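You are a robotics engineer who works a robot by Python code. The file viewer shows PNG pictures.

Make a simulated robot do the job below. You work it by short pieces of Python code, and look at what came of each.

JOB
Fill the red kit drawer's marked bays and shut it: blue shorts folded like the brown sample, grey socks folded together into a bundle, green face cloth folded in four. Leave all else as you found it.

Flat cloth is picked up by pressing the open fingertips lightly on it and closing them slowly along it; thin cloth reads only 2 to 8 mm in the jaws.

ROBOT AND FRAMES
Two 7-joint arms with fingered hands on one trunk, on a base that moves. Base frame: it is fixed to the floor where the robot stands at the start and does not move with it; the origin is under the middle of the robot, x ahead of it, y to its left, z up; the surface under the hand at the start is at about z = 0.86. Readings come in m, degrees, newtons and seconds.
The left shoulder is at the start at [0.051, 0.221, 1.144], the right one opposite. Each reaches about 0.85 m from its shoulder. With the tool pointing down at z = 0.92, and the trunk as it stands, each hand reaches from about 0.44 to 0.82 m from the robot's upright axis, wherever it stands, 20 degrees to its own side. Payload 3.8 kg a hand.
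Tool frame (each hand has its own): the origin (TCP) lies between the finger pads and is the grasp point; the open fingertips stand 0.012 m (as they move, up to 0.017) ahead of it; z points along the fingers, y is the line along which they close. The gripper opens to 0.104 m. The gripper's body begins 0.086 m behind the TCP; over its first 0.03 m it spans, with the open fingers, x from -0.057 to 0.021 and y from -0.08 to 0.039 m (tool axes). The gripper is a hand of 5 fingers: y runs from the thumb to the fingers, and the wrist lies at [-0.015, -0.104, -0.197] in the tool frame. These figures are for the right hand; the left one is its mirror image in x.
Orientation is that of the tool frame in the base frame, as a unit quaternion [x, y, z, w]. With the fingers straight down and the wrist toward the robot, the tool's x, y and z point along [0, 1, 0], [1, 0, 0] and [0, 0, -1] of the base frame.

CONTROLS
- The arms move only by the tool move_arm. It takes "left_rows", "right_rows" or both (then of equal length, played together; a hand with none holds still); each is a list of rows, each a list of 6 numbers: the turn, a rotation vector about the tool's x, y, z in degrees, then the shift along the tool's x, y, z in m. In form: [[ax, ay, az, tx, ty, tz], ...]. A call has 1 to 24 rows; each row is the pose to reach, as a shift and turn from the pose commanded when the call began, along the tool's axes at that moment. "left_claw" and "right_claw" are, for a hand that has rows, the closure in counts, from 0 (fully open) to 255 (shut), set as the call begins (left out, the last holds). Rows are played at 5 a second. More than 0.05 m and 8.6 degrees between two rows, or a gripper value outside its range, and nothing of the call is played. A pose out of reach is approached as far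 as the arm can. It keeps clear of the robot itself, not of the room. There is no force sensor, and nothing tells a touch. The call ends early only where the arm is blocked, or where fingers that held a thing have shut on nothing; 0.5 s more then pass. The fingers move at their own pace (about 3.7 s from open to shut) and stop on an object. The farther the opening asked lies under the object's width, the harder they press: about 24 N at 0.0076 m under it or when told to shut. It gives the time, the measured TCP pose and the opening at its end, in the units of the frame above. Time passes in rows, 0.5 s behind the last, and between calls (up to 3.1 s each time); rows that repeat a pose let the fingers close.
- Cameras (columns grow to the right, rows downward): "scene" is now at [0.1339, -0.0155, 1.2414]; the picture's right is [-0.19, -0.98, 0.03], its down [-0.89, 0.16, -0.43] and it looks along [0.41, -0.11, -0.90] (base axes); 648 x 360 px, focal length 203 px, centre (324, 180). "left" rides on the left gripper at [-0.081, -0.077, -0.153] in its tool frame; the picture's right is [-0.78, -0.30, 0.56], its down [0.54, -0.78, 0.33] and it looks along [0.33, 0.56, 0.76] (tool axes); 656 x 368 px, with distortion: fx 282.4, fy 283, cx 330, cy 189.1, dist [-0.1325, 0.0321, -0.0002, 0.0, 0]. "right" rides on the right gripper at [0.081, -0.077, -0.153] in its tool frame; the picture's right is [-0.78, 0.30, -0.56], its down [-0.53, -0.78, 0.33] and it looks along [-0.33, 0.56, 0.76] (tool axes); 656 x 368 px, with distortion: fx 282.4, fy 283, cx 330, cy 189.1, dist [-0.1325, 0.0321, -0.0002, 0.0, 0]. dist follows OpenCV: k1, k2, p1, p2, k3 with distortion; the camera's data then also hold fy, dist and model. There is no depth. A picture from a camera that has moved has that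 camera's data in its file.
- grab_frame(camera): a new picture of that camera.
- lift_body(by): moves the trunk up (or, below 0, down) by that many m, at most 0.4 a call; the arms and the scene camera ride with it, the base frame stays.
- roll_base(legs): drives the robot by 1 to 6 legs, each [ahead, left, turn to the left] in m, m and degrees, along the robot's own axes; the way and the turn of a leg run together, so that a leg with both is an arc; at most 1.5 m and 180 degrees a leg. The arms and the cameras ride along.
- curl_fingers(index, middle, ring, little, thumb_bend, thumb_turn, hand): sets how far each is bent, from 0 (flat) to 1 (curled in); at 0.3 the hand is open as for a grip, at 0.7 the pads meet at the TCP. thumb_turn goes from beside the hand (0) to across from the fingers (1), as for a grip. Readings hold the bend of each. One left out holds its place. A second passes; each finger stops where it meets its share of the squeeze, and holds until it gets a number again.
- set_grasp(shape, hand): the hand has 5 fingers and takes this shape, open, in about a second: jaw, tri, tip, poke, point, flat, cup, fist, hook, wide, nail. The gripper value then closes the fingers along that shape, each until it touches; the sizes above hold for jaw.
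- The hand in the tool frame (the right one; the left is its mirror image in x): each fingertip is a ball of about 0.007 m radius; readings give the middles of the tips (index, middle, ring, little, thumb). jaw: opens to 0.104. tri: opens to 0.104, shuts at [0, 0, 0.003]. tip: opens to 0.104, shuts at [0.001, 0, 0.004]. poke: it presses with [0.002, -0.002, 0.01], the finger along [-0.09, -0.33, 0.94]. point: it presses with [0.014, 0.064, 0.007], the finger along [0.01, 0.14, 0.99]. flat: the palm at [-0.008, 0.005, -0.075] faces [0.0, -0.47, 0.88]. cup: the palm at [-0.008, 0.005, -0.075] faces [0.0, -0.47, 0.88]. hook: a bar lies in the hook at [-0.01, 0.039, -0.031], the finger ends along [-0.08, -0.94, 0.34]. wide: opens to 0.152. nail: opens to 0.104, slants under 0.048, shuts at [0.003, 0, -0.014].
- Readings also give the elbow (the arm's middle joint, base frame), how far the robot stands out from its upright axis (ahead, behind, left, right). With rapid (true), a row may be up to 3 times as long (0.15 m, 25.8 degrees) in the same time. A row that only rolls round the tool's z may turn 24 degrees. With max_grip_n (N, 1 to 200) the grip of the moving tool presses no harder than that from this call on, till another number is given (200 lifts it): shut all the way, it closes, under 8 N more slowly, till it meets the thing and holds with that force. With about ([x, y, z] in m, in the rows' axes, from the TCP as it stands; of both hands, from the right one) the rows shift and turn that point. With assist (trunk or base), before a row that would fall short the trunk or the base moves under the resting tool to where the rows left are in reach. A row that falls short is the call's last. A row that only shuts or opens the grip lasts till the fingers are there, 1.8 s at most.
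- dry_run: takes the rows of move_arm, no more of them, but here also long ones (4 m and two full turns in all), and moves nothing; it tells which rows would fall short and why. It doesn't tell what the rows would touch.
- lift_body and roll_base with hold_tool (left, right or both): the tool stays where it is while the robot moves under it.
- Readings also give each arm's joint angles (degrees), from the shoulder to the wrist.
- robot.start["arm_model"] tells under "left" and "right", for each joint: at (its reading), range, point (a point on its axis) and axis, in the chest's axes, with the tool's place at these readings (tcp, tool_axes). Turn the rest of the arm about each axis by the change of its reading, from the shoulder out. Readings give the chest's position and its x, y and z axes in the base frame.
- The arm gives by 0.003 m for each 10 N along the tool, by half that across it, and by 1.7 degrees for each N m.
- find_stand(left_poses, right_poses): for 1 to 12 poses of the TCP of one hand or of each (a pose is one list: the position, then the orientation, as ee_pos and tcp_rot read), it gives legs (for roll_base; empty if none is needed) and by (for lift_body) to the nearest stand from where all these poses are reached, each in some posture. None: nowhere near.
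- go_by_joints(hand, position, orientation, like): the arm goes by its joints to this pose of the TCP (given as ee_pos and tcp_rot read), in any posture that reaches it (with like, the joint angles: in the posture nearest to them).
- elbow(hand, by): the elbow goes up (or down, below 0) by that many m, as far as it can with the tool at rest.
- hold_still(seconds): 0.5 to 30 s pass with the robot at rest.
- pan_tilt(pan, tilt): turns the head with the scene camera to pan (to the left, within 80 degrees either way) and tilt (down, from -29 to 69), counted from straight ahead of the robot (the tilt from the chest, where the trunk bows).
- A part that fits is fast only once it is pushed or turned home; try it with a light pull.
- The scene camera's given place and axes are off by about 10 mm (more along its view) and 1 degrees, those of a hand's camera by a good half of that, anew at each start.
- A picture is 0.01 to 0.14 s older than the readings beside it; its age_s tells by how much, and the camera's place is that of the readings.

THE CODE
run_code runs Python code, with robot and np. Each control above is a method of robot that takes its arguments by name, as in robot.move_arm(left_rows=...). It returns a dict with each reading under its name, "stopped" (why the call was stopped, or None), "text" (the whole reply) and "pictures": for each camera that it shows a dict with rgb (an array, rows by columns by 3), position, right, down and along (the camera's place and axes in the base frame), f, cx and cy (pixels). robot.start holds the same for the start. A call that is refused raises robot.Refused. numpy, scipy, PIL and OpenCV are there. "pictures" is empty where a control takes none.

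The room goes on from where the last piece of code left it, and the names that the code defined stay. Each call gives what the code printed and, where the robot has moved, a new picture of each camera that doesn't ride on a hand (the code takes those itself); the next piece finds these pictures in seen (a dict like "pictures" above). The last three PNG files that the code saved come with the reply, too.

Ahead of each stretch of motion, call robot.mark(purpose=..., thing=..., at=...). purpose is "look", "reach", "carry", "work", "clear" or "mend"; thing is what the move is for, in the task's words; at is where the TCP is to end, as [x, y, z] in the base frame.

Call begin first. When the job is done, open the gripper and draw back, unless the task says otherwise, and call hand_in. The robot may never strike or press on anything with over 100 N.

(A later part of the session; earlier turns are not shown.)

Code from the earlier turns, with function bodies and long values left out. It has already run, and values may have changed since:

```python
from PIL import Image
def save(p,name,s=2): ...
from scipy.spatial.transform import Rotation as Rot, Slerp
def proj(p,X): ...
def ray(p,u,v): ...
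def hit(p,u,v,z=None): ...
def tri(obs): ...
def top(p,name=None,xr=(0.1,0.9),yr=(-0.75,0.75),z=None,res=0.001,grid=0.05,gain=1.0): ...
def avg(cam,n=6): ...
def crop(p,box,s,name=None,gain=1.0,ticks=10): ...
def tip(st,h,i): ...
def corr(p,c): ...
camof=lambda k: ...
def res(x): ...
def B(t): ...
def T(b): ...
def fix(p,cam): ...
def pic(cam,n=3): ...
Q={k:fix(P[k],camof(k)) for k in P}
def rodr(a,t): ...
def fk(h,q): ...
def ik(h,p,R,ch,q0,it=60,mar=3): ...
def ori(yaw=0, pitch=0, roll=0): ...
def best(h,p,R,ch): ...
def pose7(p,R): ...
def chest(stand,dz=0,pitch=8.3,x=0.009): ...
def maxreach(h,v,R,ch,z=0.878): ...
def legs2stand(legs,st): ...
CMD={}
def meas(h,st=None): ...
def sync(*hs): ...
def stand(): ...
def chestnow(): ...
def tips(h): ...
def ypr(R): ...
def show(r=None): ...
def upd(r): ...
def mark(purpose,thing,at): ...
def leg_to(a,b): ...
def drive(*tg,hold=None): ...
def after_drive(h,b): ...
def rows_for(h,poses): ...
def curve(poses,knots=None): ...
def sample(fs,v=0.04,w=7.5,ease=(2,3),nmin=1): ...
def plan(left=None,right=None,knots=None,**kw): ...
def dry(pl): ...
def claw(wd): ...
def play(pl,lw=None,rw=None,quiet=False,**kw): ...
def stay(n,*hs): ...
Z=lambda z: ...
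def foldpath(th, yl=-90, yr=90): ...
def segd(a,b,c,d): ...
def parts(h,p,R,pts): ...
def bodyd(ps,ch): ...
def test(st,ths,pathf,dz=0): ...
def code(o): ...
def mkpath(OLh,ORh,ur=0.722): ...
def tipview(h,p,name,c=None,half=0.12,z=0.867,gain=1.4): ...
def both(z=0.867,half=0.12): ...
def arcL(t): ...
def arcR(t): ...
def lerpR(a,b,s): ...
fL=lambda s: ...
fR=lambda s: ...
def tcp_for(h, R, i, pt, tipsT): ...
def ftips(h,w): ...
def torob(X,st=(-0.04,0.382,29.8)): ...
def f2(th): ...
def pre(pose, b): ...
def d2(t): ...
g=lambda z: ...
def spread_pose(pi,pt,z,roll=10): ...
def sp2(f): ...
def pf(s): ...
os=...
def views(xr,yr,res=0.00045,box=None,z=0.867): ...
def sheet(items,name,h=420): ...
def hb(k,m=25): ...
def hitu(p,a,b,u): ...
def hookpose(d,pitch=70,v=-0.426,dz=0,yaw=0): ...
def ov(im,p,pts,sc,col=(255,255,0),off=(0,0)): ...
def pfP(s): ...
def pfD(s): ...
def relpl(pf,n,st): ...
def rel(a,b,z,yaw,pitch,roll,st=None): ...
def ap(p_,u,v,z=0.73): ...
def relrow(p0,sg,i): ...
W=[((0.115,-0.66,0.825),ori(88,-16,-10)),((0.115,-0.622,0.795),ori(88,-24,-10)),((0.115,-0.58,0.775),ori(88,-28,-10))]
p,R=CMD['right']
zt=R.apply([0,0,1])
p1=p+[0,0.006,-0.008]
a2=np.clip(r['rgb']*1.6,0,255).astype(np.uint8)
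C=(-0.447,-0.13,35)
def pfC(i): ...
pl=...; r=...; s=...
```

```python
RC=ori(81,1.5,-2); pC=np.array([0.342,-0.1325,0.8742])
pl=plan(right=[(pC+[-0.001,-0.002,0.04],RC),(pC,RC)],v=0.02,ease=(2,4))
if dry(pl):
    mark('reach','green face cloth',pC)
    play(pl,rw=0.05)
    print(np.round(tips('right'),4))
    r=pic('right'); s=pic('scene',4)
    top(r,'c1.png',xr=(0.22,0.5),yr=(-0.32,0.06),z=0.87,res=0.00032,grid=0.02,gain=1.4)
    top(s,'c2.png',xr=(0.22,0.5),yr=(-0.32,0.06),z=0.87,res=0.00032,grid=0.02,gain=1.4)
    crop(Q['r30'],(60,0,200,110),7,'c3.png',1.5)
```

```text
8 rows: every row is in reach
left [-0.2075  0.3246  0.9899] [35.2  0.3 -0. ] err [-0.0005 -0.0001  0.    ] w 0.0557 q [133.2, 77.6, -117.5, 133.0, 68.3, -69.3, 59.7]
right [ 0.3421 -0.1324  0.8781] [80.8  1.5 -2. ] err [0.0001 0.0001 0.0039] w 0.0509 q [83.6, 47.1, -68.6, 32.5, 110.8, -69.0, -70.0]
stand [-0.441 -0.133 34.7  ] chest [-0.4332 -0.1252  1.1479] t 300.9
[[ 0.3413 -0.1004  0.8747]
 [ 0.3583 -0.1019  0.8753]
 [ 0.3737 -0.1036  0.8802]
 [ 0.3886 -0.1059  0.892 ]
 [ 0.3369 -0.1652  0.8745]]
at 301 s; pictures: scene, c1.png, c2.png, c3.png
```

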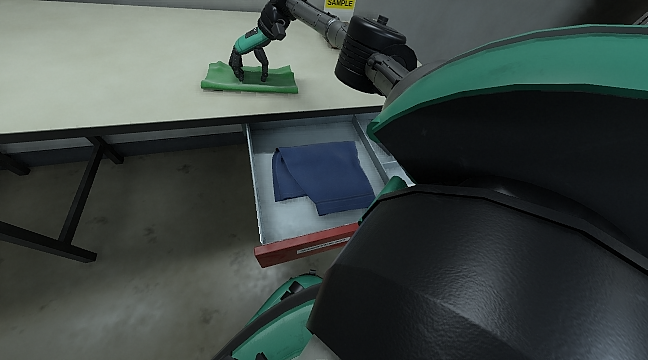

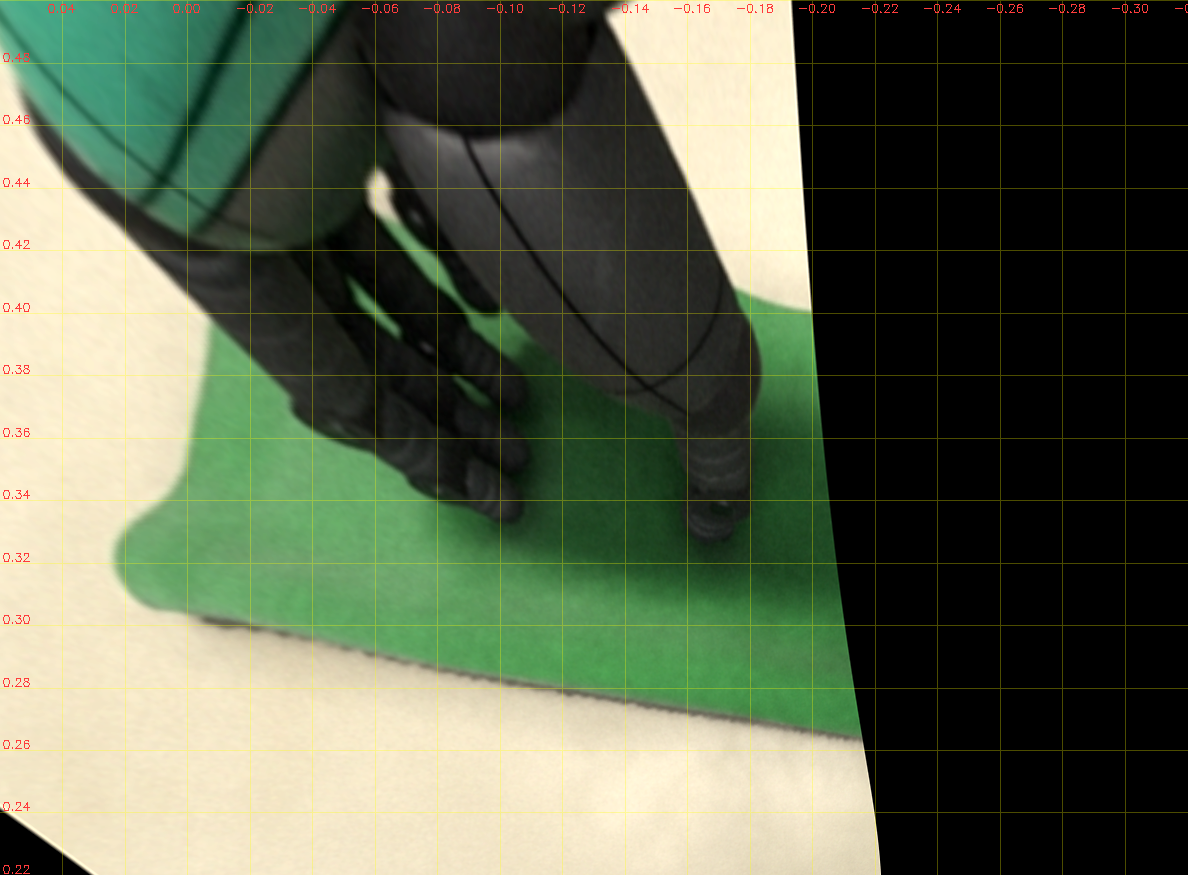

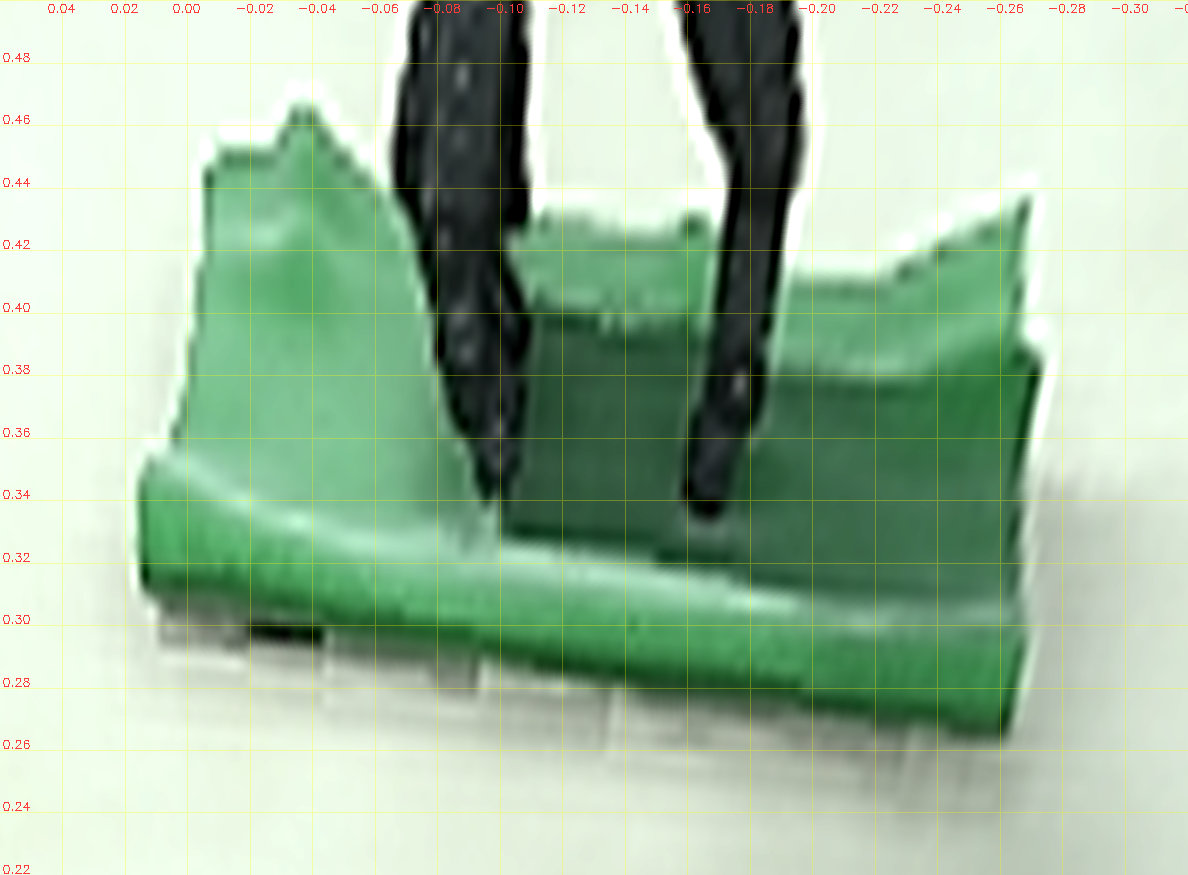

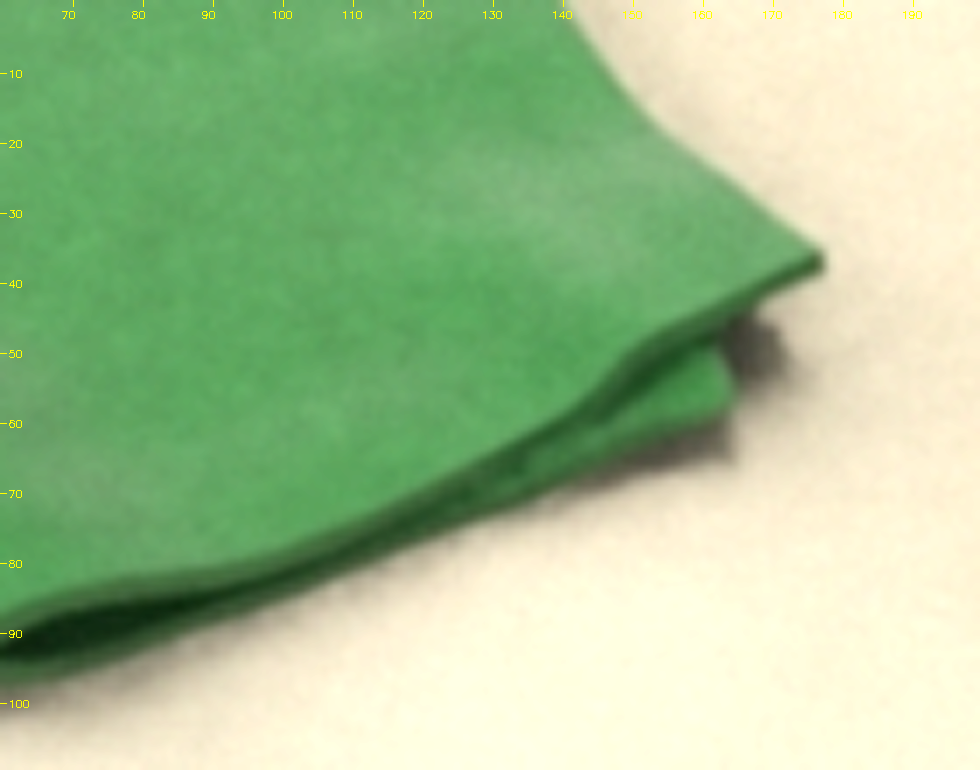

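```python
mark('work','green face cloth',(0.30,-0.16,1.04))
play(stay(12,'right'),rw=0,quiet=True)
pl=plan(right=[(pC+[-0.002,0,0.06],RC),((0.325,-0.14,1.0),ori(82,0,-1)),((0.29,-0.17,1.04),ori(85,0,0))],v=0.025,ease=(4,4))
play(pl)
r=pic('right'); s=pic('scene',4); Q['r34']=r; Q['s34']=s
a2=np.clip(r['rgb']*1.5,0,255).astype(np.uint8); Image.fromarray(a2).resize((1312,736),Image.LANCZOS).save('a.png')
crop(s,(195,0,335,110),8,'c1.png',1.6)
```

```text
left [-0.2071  0.3245  0.99  ] [35.2  0.1  0.1] err [-0.0001 -0.0002  0.0001] w 0.0557 q [133.2, 77.5, -117.5, 133.0, 68.2, -69.2, 59.8]
right [ 0.29   -0.1697  1.0405] [84.9  0.2 -0. ] err [-0.      0.0003  0.0005] w 0.0 q [96.7, 61.7, -67.4, 55.3, 108.0, -85.8, -54.9]
stand [-0.441 -0.133 34.7  ] chest [-0.4327 -0.1255  1.1484] t 308.5
at 309 s; pictures: scene, a.png, c1.png
```

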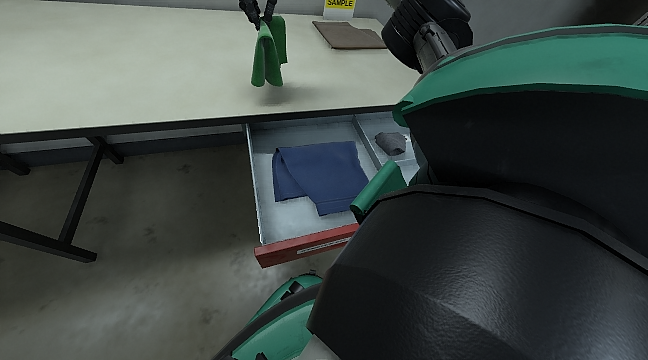

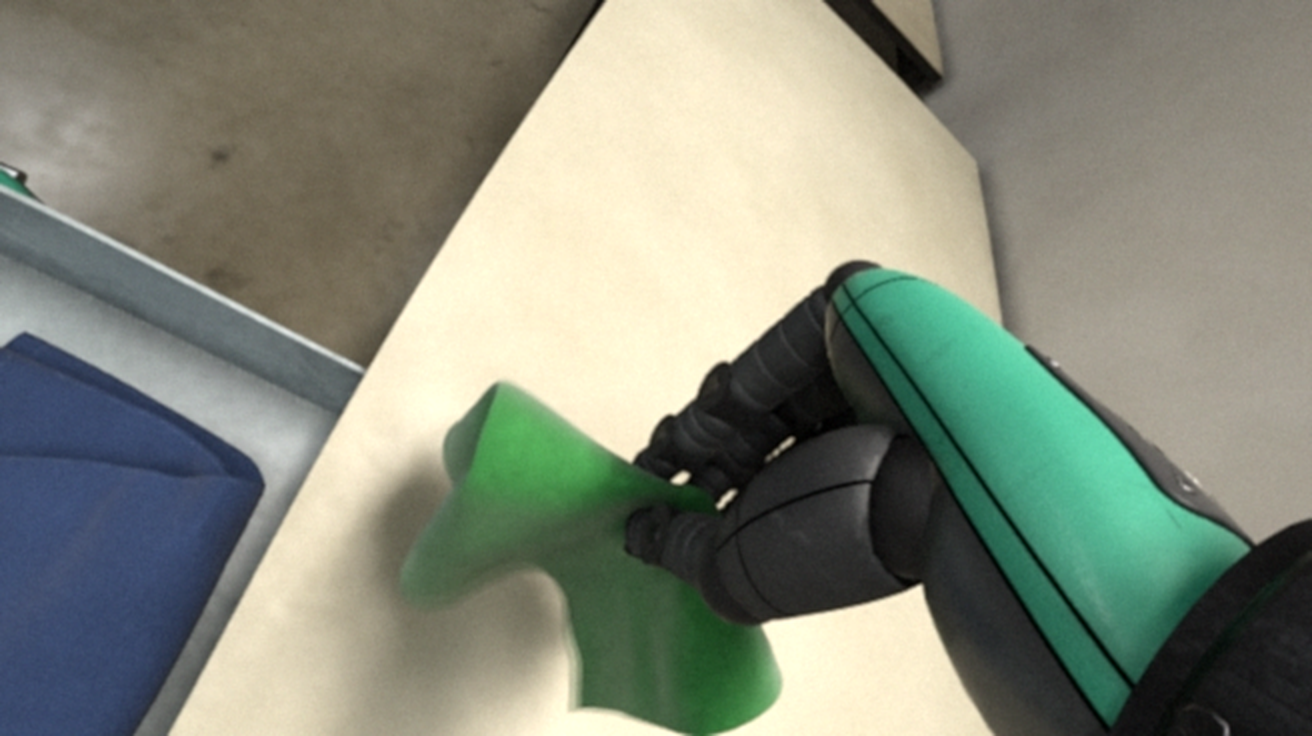

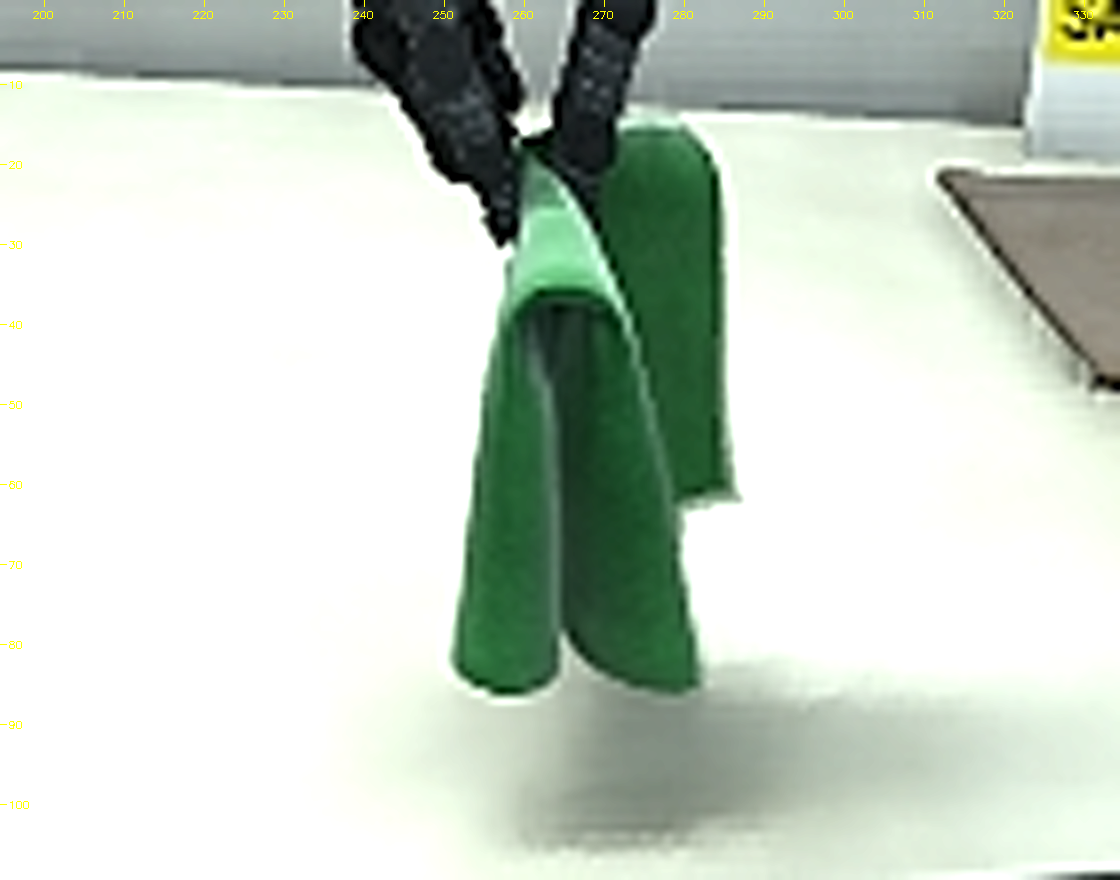

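```python
p=meas('right')[0]
for nm,o in (('corner',[(s,287,62),(r,290,354)]),('loop thumb side',[(s,281,85),(r,204,297)]),('loop finger side',[(s,256,86),(r,222,222)]),('top near',[(s,265,36),(r,249,191)]),('top far',[(s,280,16),(r,389,340)])):
    X,e=tri(o); print(nm,np.round(X-p,3),np.round(e,3))
top(Q['r32'],'c1.png',xr=(-0.22,0.1),yr=(-0.78,-0.45),z=0.73,res=0.0004,grid=0.02,gain=1.4)
top(Q['r31'],'c2.png',xr=(-0.22,0.1),yr=(-0.78,-0.45),z=0.73,res=0.0004,grid=0.02,gain=1.4)
top(Q['s32'],'c3.png',xr=(-0.22,0.1),yr=(-0.78,-0.45),z=0.73,res=0.0004,grid=0.02,gain=1.4)
Image.fromarray(np.hstack([np.array(Image.open(f)) for f in('c1.png','c2.png','c3.png')])).resize((1920,620)).save('t1.png')
for f in('c1.png','c2.png','c3.png'): os.remove(f)
```

```text
corner [ 0.043 -0.071 -0.109] [0.001 0.001]
loop thumb side [-0.042 -0.042 -0.132] [0.003 0.003]
loop finger side [-0.055  0.027 -0.125] [0.005 0.005]
top near [-0.066 -0.001  0.004] [0.003 0.003]
top far [ 0.043 -0.052  0.008] [0.004 0.004]
at 309 s; pictures: t1.png
```

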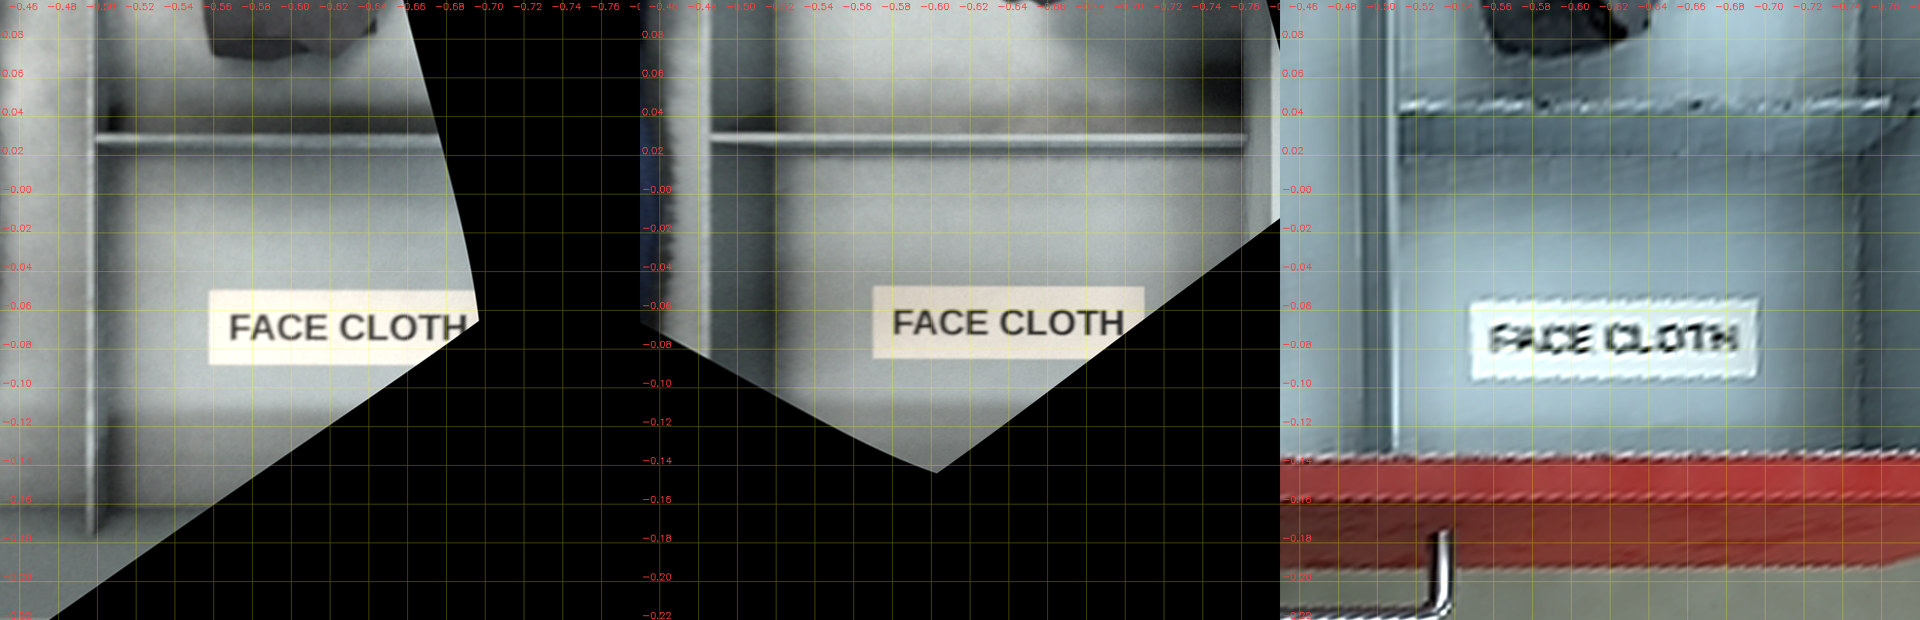

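```python
def ox(yaw,th): return Rot.from_euler('x',th,degrees=True)*ori(yaw,0,0)
W1=[((0.12,-0.45,1.035),ori(96,0,0)),((-0.06,-0.665,0.995),ori(108,0,0)),((-0.074,-0.682,0.88),ox(109,-3))]
W2=[((-0.074,-0.675,0.858),ox(109,-10)),((-0.074,-0.615,0.81),ox(108,-22)),((-0.074,-0.56,0.765),ox(106,-30))]
dry(plan(right=W1+W2))
pl=plan(right=W1,v=0.035,ease=(4,5))
if dry(pl):
    mark('carry','green face cloth',W1[-1][0])
    play(pl)
    r=pic('right'); Q['r35']=r
    a2=np.clip(r['rgb']*1.5,0,255).astype(np.uint8); Image.fromarray(a2).resize((1312,736),Image.LANCZOS).save('a.png')
    top(r,'c1.png',xr=(-0.22,0.1),yr=(-0.78,-0.45),z=0.735,res=0.0004,grid=0.02,gain=1.4)
```

```text
25 rows: every row is in reach
25 rows: every row is in reach
left [-0.2072  0.3243  0.99  ] [35.2  0.1  0.1] err [-0.0002 -0.0004  0.0001] w 0.0557 q [133.2, 77.6, -117.5, 133.0, 68.2, -69.2, 59.8]
right [-0.0742 -0.6818  0.8802] [109.4  -3.    1.1] err [-0.0002  0.0002  0.0002] w 0.0 q [84.7, 132.2, -103.4, 69.6, 127.8, -99.2, -142.1]
stand [-0.441 -0.133 34.7  ] chest [-0.4326 -0.1258  1.1484] t 316.2
at 316 s; pictures: scene, a.png, c1.png
```

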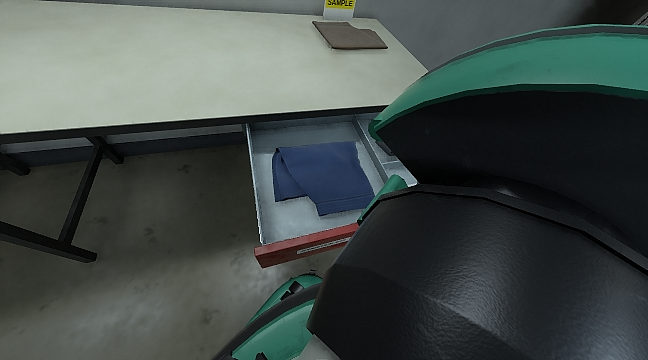

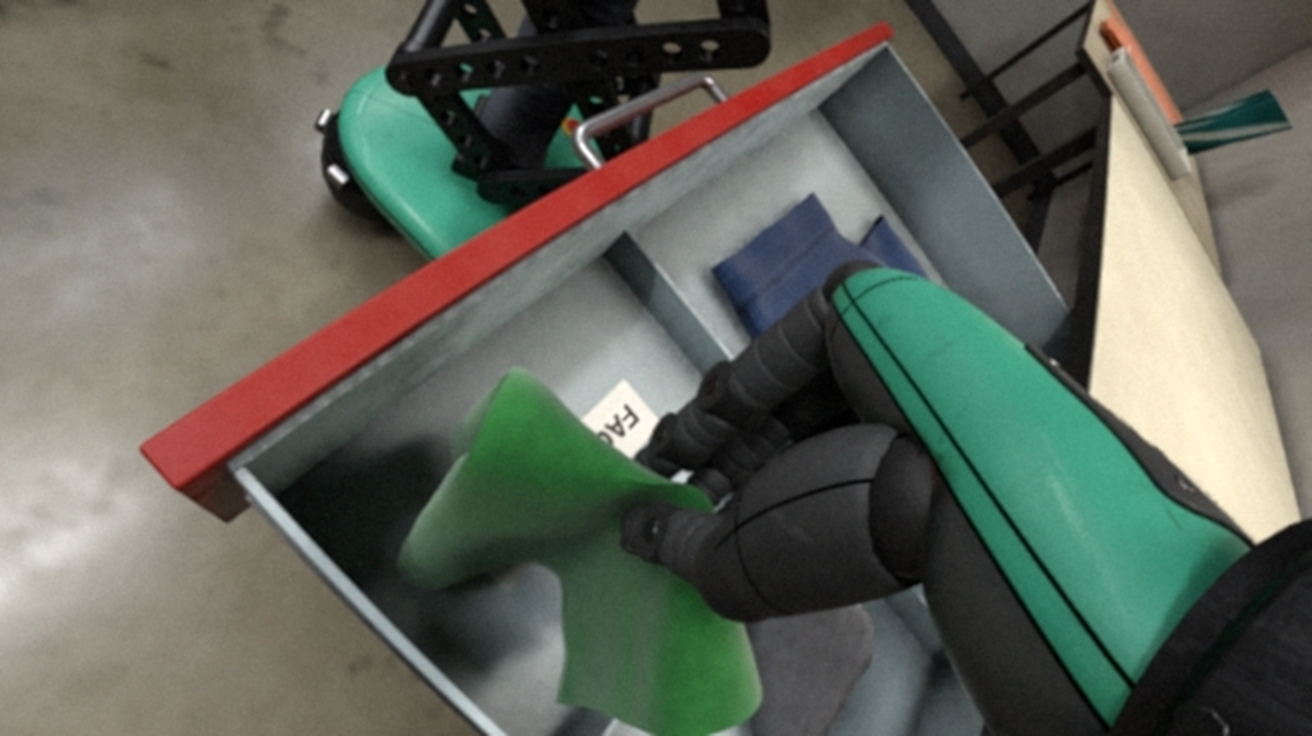

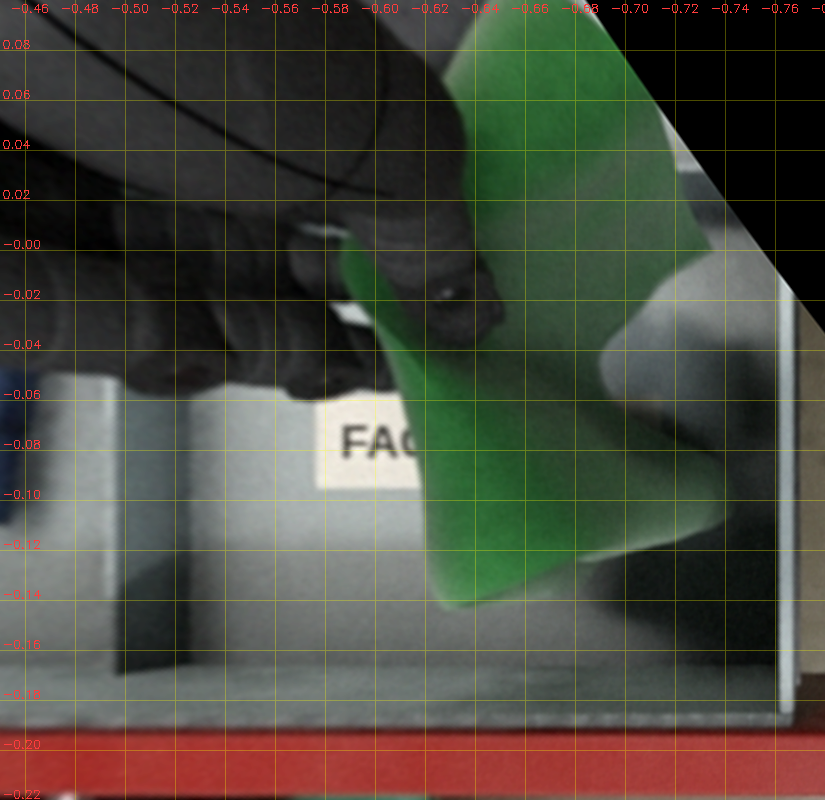

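```python
W2=[((-0.074,-0.688,0.861),ox(109,-9)),((-0.074,-0.66,0.836),ox(109,-17)),((-0.074,-0.612,0.797),ox(108,-26)),((-0.074,-0.573,0.764),ox(106,-32))]
pl=plan(right=W2,v=0.018,w=5,ease=(2,3))
if dry(pl):
    mark('carry','green face cloth',W2[-1][0])
    play(pl)
    r=pic('right'); Q['r36']=r
    a2=np.clip(r['rgb']*1.5,0,255).astype(np.uint8); Image.fromarray(a2).resize((1312,736),Image.LANCZOS).save('a.png')
    top(r,'c1.png',xr=(-0.22,0.1),yr=(-0.78,-0.45),z=0.735,res=0.0004,grid=0.02,gain=1.4)
```

```text
12 rows: every row is in reach
left [-0.2071  0.3245  0.9899] [35.2  0.1  0.1] err [-0.0001 -0.0002  0.    ] w 0.0557 q [133.2, 77.5, -117.5, 133.0, 68.2, -69.2, 59.8]
right [-0.0744 -0.5726  0.7644] [108.6 -30.4   9.6] err [-0.0004  0.0004  0.0004] w 0.0 q [74.4, 132.4, -111.8, 112.7, 98.3, -56.2, -96.0]
stand [-0.441 -0.133 34.7  ] chest [-0.4326 -0.1256  1.1484] t 320.4
at 320 s; pictures: scene, a.png, c1.png
```

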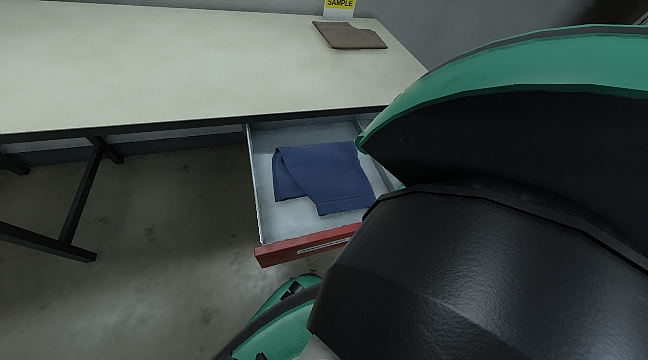

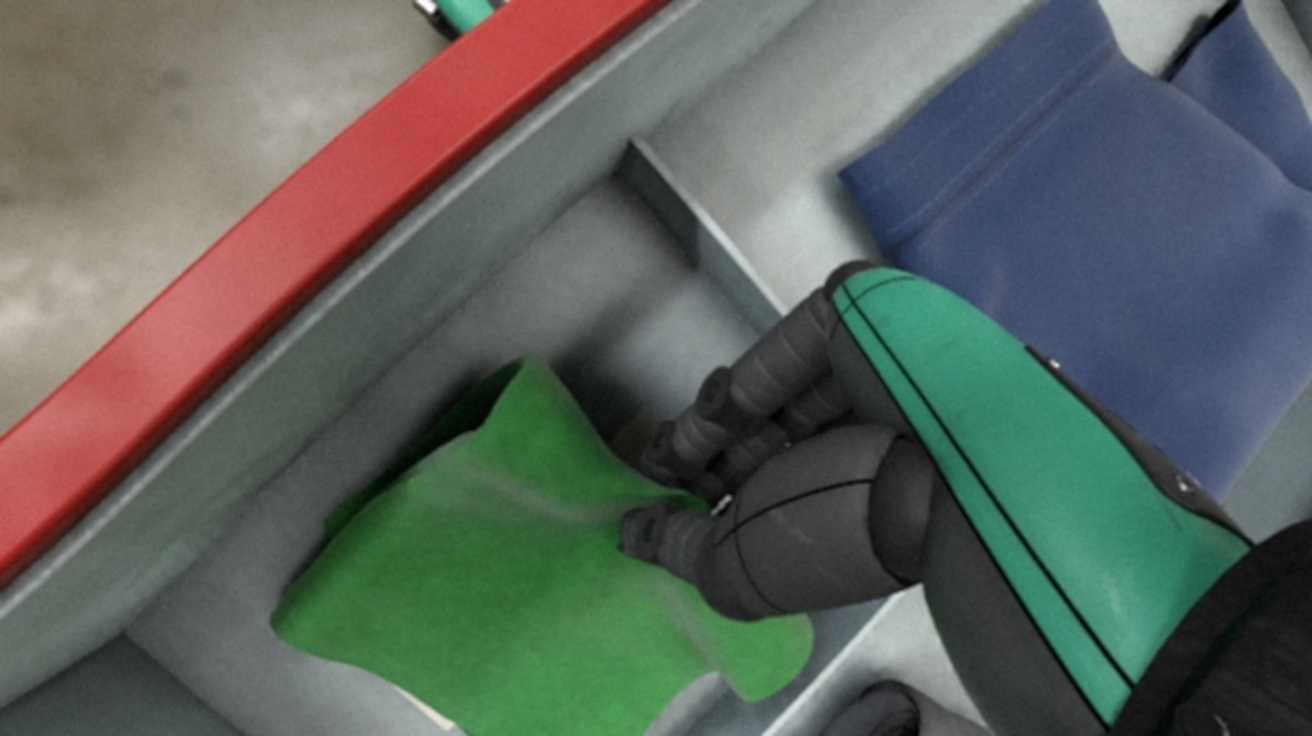

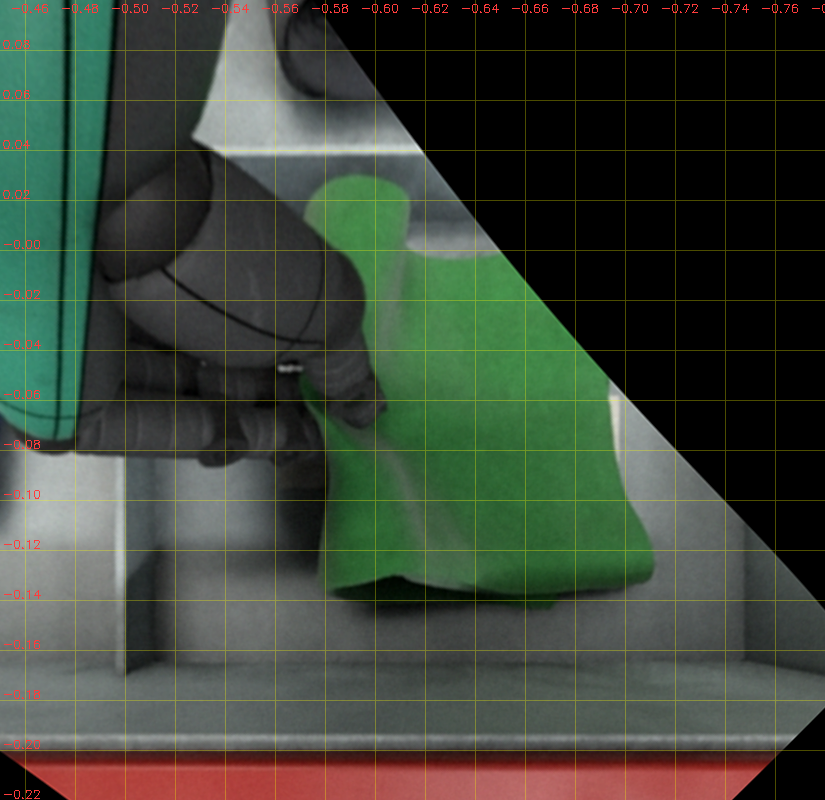

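```python
p,R=CMD['right']
mark('clear','green face cloth',(-0.09,-0.62,0.90))
rows=[(p+[0,0.003,-0.002],ox(106,-31)),(p+[0,0.007,-0.003],ox(106,-29)),(p+[0,0.010,-0.002],ox(106,-27)),(p+[0,0.012,0.001],ox(106,-25)),(p+[0,0.014,0.006],ox(106,-24)),(p+[0,0.018,0.015],ox(106,-23))]
play({'right':rows},rw=0.032,quiet=True)
pl=plan(right=[(p+[0,0.026,0.045],ox(105,-21)),((-0.07,-0.565,0.87),ox(100,-12)),((-0.075,-0.63,0.92),ox(95,0))],v=0.03,ease=(2,3))
if dry(pl): play(pl)
r=pic('right'); Q['r37']=r
a2=np.clip(r['rgb']*1.5,0,255).astype(np.uint8); Image.fromarray(a2).resize((1312,736),Image.LANCZOS).save('a.png')
top(r,'c1.png',xr=(-0.22,0.1),yr=(-0.78,-0.45),z=0.735,res=0.0004,grid=0.02,gain=1.4)
```

```text
8 rows: every row is in reach
left [-0.2073  0.3244  0.99  ] [35.2  0.1  0.1] err [-0.0003 -0.0003  0.0001] w 0.0557 q [133.2, 77.6, -117.5, 133.0, 68.2, -69.2, 59.8]
right [-0.0765 -0.6297  0.921 ] [95.1  0.1 -0.1] err [-0.0015  0.0003  0.001 ] w 0.0317 q [83.6, 142.4, -97.0, 84.1, 135.1, -95.7, -123.4]
stand [-0.441 -0.133 34.7  ] chest [-0.4326 -0.1257  1.1484] t 324.0
at 324 s; pictures: scene, a.png, c1.png
```

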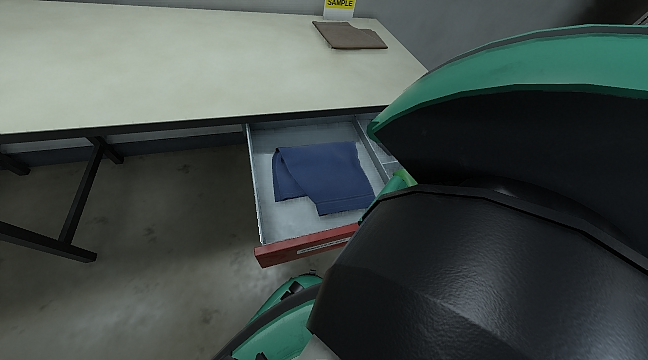

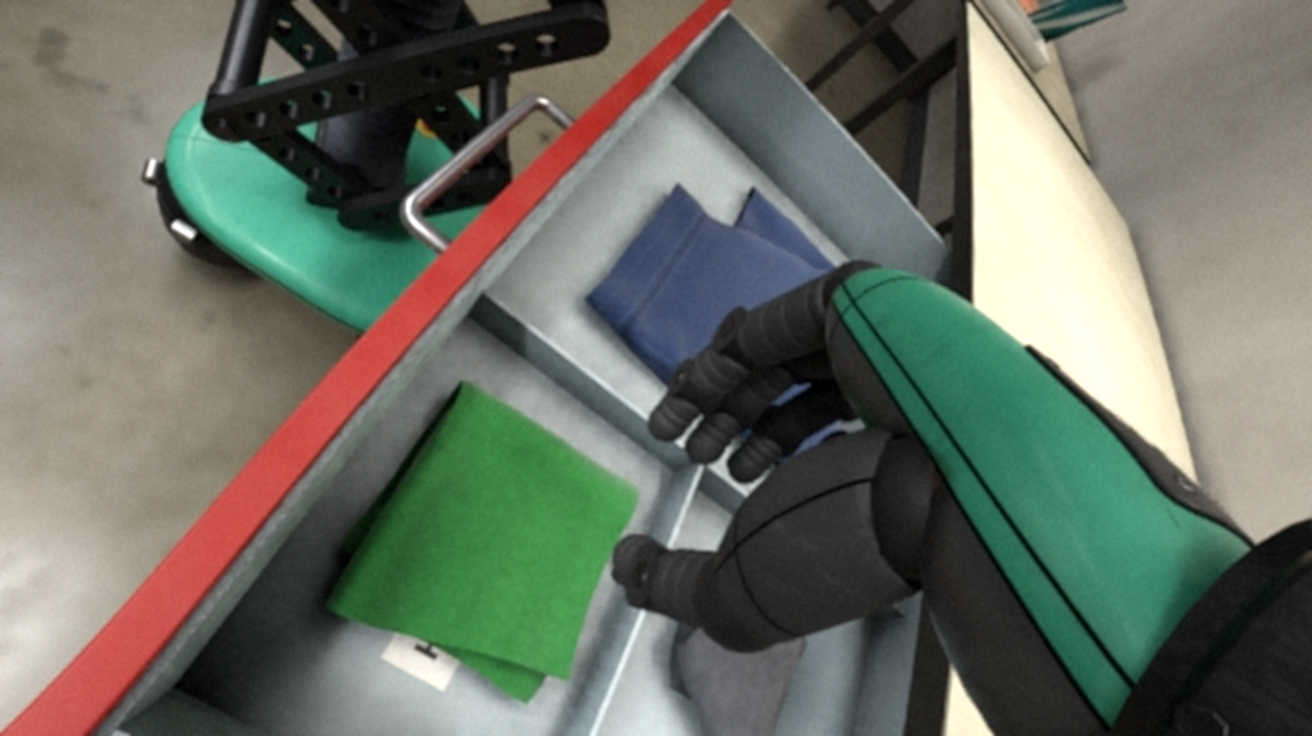

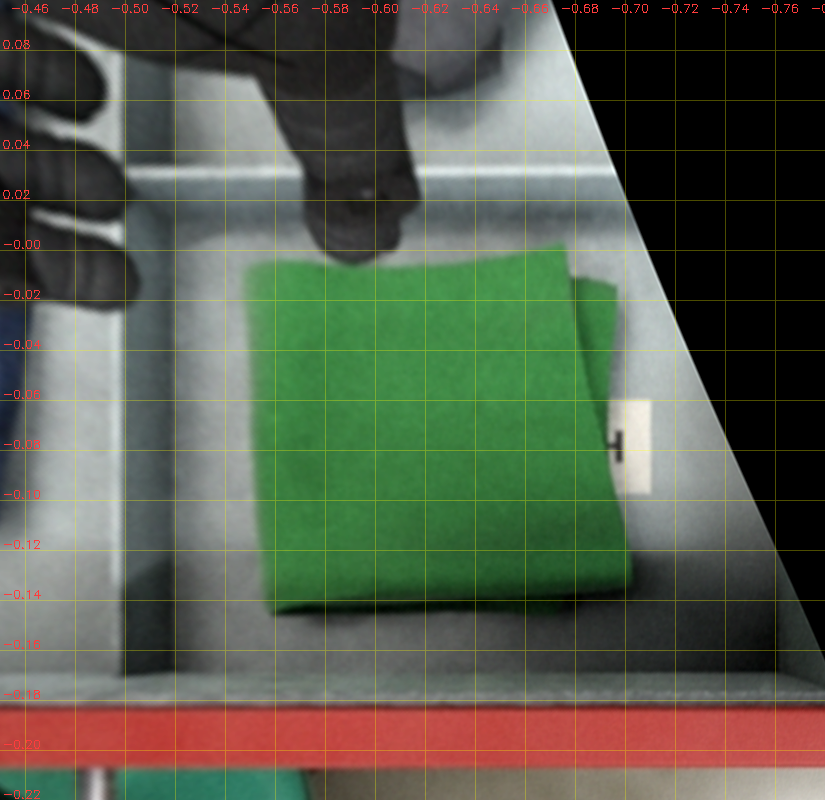

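```python
for k,px in (('s28',(577,272)),('s28',(586,166)),('s23',(603,265)),('s23',(603,160)),('s21',(478,92)),('s21',(545,135))): print(k,np.round(hit(Q[k],*px,0.03),2))
crop(Q['r37'],(150,170,340,368),5,'c1.png',1.6)
F=(-0.54,-0.22,0)
print(np.round(after_drive('right',F),3),np.round(after_drive('left',F),3))
PW=[((-0.36,-0.70,0.86),ori(30,20,0)),((-0.26,-0.575,0.79),ori(3,42,0)),((-0.215,-0.555,0.782),ori(0,45,0)),((0.178,-0.555,0.782),ori(0,45,0))]
dry(plan(right=[pre(w,F) for w in PW]))
```

```text
s28 [-0.24 -1.75  0.03]
s28 [ 0.48 -2.25  0.03]
s23 [-0.25 -1.74  0.03]
s23 [ 0.49 -2.25  0.03]
s21 [ 0.48 -2.29  0.03]
s21 [-0.15 -2.47  0.03]
[-0.523 -0.836  0.921] [-0.087  0.023  0.99 ]
23 rows: right hand would fall short: row 7, 8, 9, 10, 11, 12, 13, 14, 15, 16, 17, 18, 19, 20, 21, 22, 23 (row 7: joint 2, 5 at its end (1 is at the shoulder); short by 0.018 m and 4.0 degrees; another posture of the arm reaches the last pose; with assist the robot looks for a place from which the rows are in reach)
at 324 s; pictures: scene, c1.png
```

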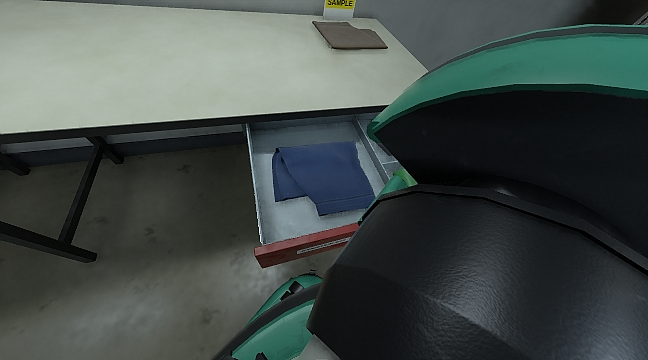

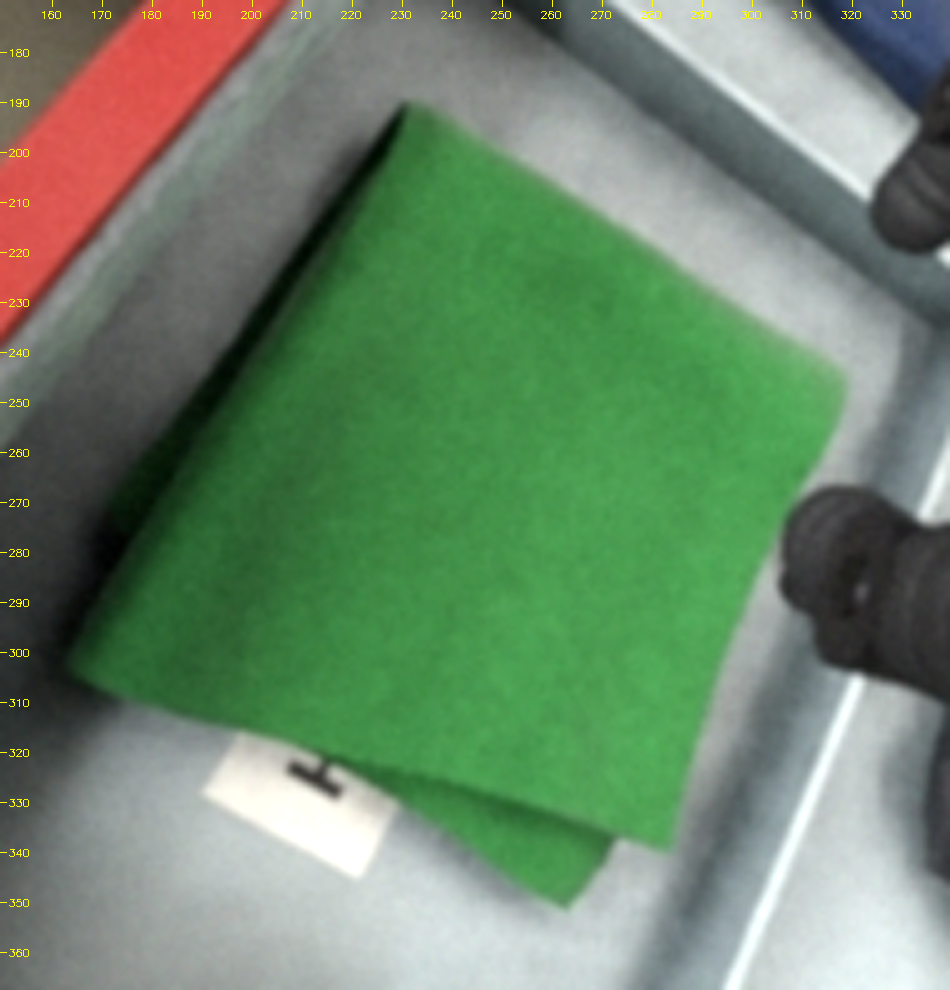

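```python
def rl(a,b,z,y,pt,ro=0): return rel(a,b,z,y,pt,ro)
V={
'a':[rl(0.25,-0.56,0.89,30,0),rl(0.36,-0.42,0.82,5,20),rl(0.38,-0.36,0.785,0,32),rl(0.70,-0.36,0.785,0,32)],
'b':[rl(0.15,-0.60,0.88,15,0),rl(0.29,-0.48,0.81,0,15),rl(0.32,-0.40,0.785,0,32),rl(0.70,-0.40,0.785,0,32)],
'c':[rl(0.12,-0.60,0.86,-10,0),rl(0.25,-0.50,0.80,-20,20),rl(0.32,-0.42,0.785,-15,35),rl(0.70,-0.42,0.785,-10,35)],
'd':[rl(0.30,-0.54,0.90,45,0),rl(0.42,-0.40,0.83,15,10),rl(0.44,-0.33,0.785,0,32),rl(0.70,-0.33,0.785,0,32)],
}
for k,w in V.items():
    print(k,end=' '); dry(plan(right=w))
print('left',end=' '); dry(plan(left=[rl(0.38,0.27,0.87,0,15),rl(0.34,0.28,0.785,0,35),rl(0.72,0.28,0.785,0,35)]))
```

```text
a 23 rows: every row is in reach
b 25 rows: every row is in reach
c 28 rows: right hand would fall short: row 7, 8, 9, 10 (row 7: joint 2, 5 at its end (1 is at the shoulder); short by 0.007 m and 4.0 degrees; another posture of the arm reaches the last pose; with assist the robot looks for a place from which the rows are in reach)
d 25 rows: every row is in reach
left 18 rows: left hand would fall short: row 3, 4, 5, 6, 7, 8, 9 (row 3: joint 4 at its end (1 is at the shoulder); short by 0.034 m and 4.0 degrees; another posture of the arm reaches the last pose; with assist the robot looks for a place from which the rows are in reach)
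at 324 s; pictures: scene
```

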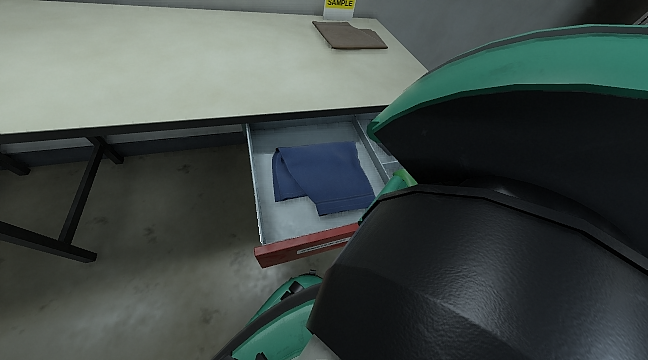

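```python
F=(-0.53,-0.155,0)
mark('reach','red kit drawer',(-0.21,-0.555,0.785))
drive(F); upd(robot.pan_tilt(pan=-14,tilt=50)); sync()
s=pic('scene',5); Q['s38']=s
crop(s,(220,70,540,260),4.6,'c1.png',1.5); top(s,'c2.png',xr=(-0.25,0.32),yr=(-0.8,-0.04),z=0.735,res=0.0006,gain=1.5)
RP=ori(0,33,0)
PW=[rl(0.15,-0.60,0.88,15,0),((-0.25,-0.635,0.812),ori(0,16,0)),((-0.218,-0.56,0.785),RP)]
dry(plan(right=PW+[((0.18,-0.56,0.785),RP)]))
```

```text
left [-0.0801  0.0888  0.9904] [0.7 0.2 0.1] err [0. 0. 0.] w 0.0557 q [133.2, 77.5, -117.5, 133.0, 68.2, -69.2, 59.8]
right [-0.5117 -0.7721  0.9205] [60.6 -0.1 -0. ] err [0. 0. 0.] w 0.0317 q [83.5, 142.3, -97.0, 84.1, 134.9, -95.5, -123.3]
stand [-0.535 -0.158  0.8  ] chest [-0.5207 -0.1545  1.1485] t 326.5
25 rows: right hand would fall short: row 13, 14 (row 13: joint 2 at its end (1 is at the shoulder); short by 0.019 m and 4.0 degrees; another posture of the arm reaches the last pose; with assist the robot looks for a place from which the rows are in reach)
at 328 s; pictures: scene, c1.png, c2.png
```

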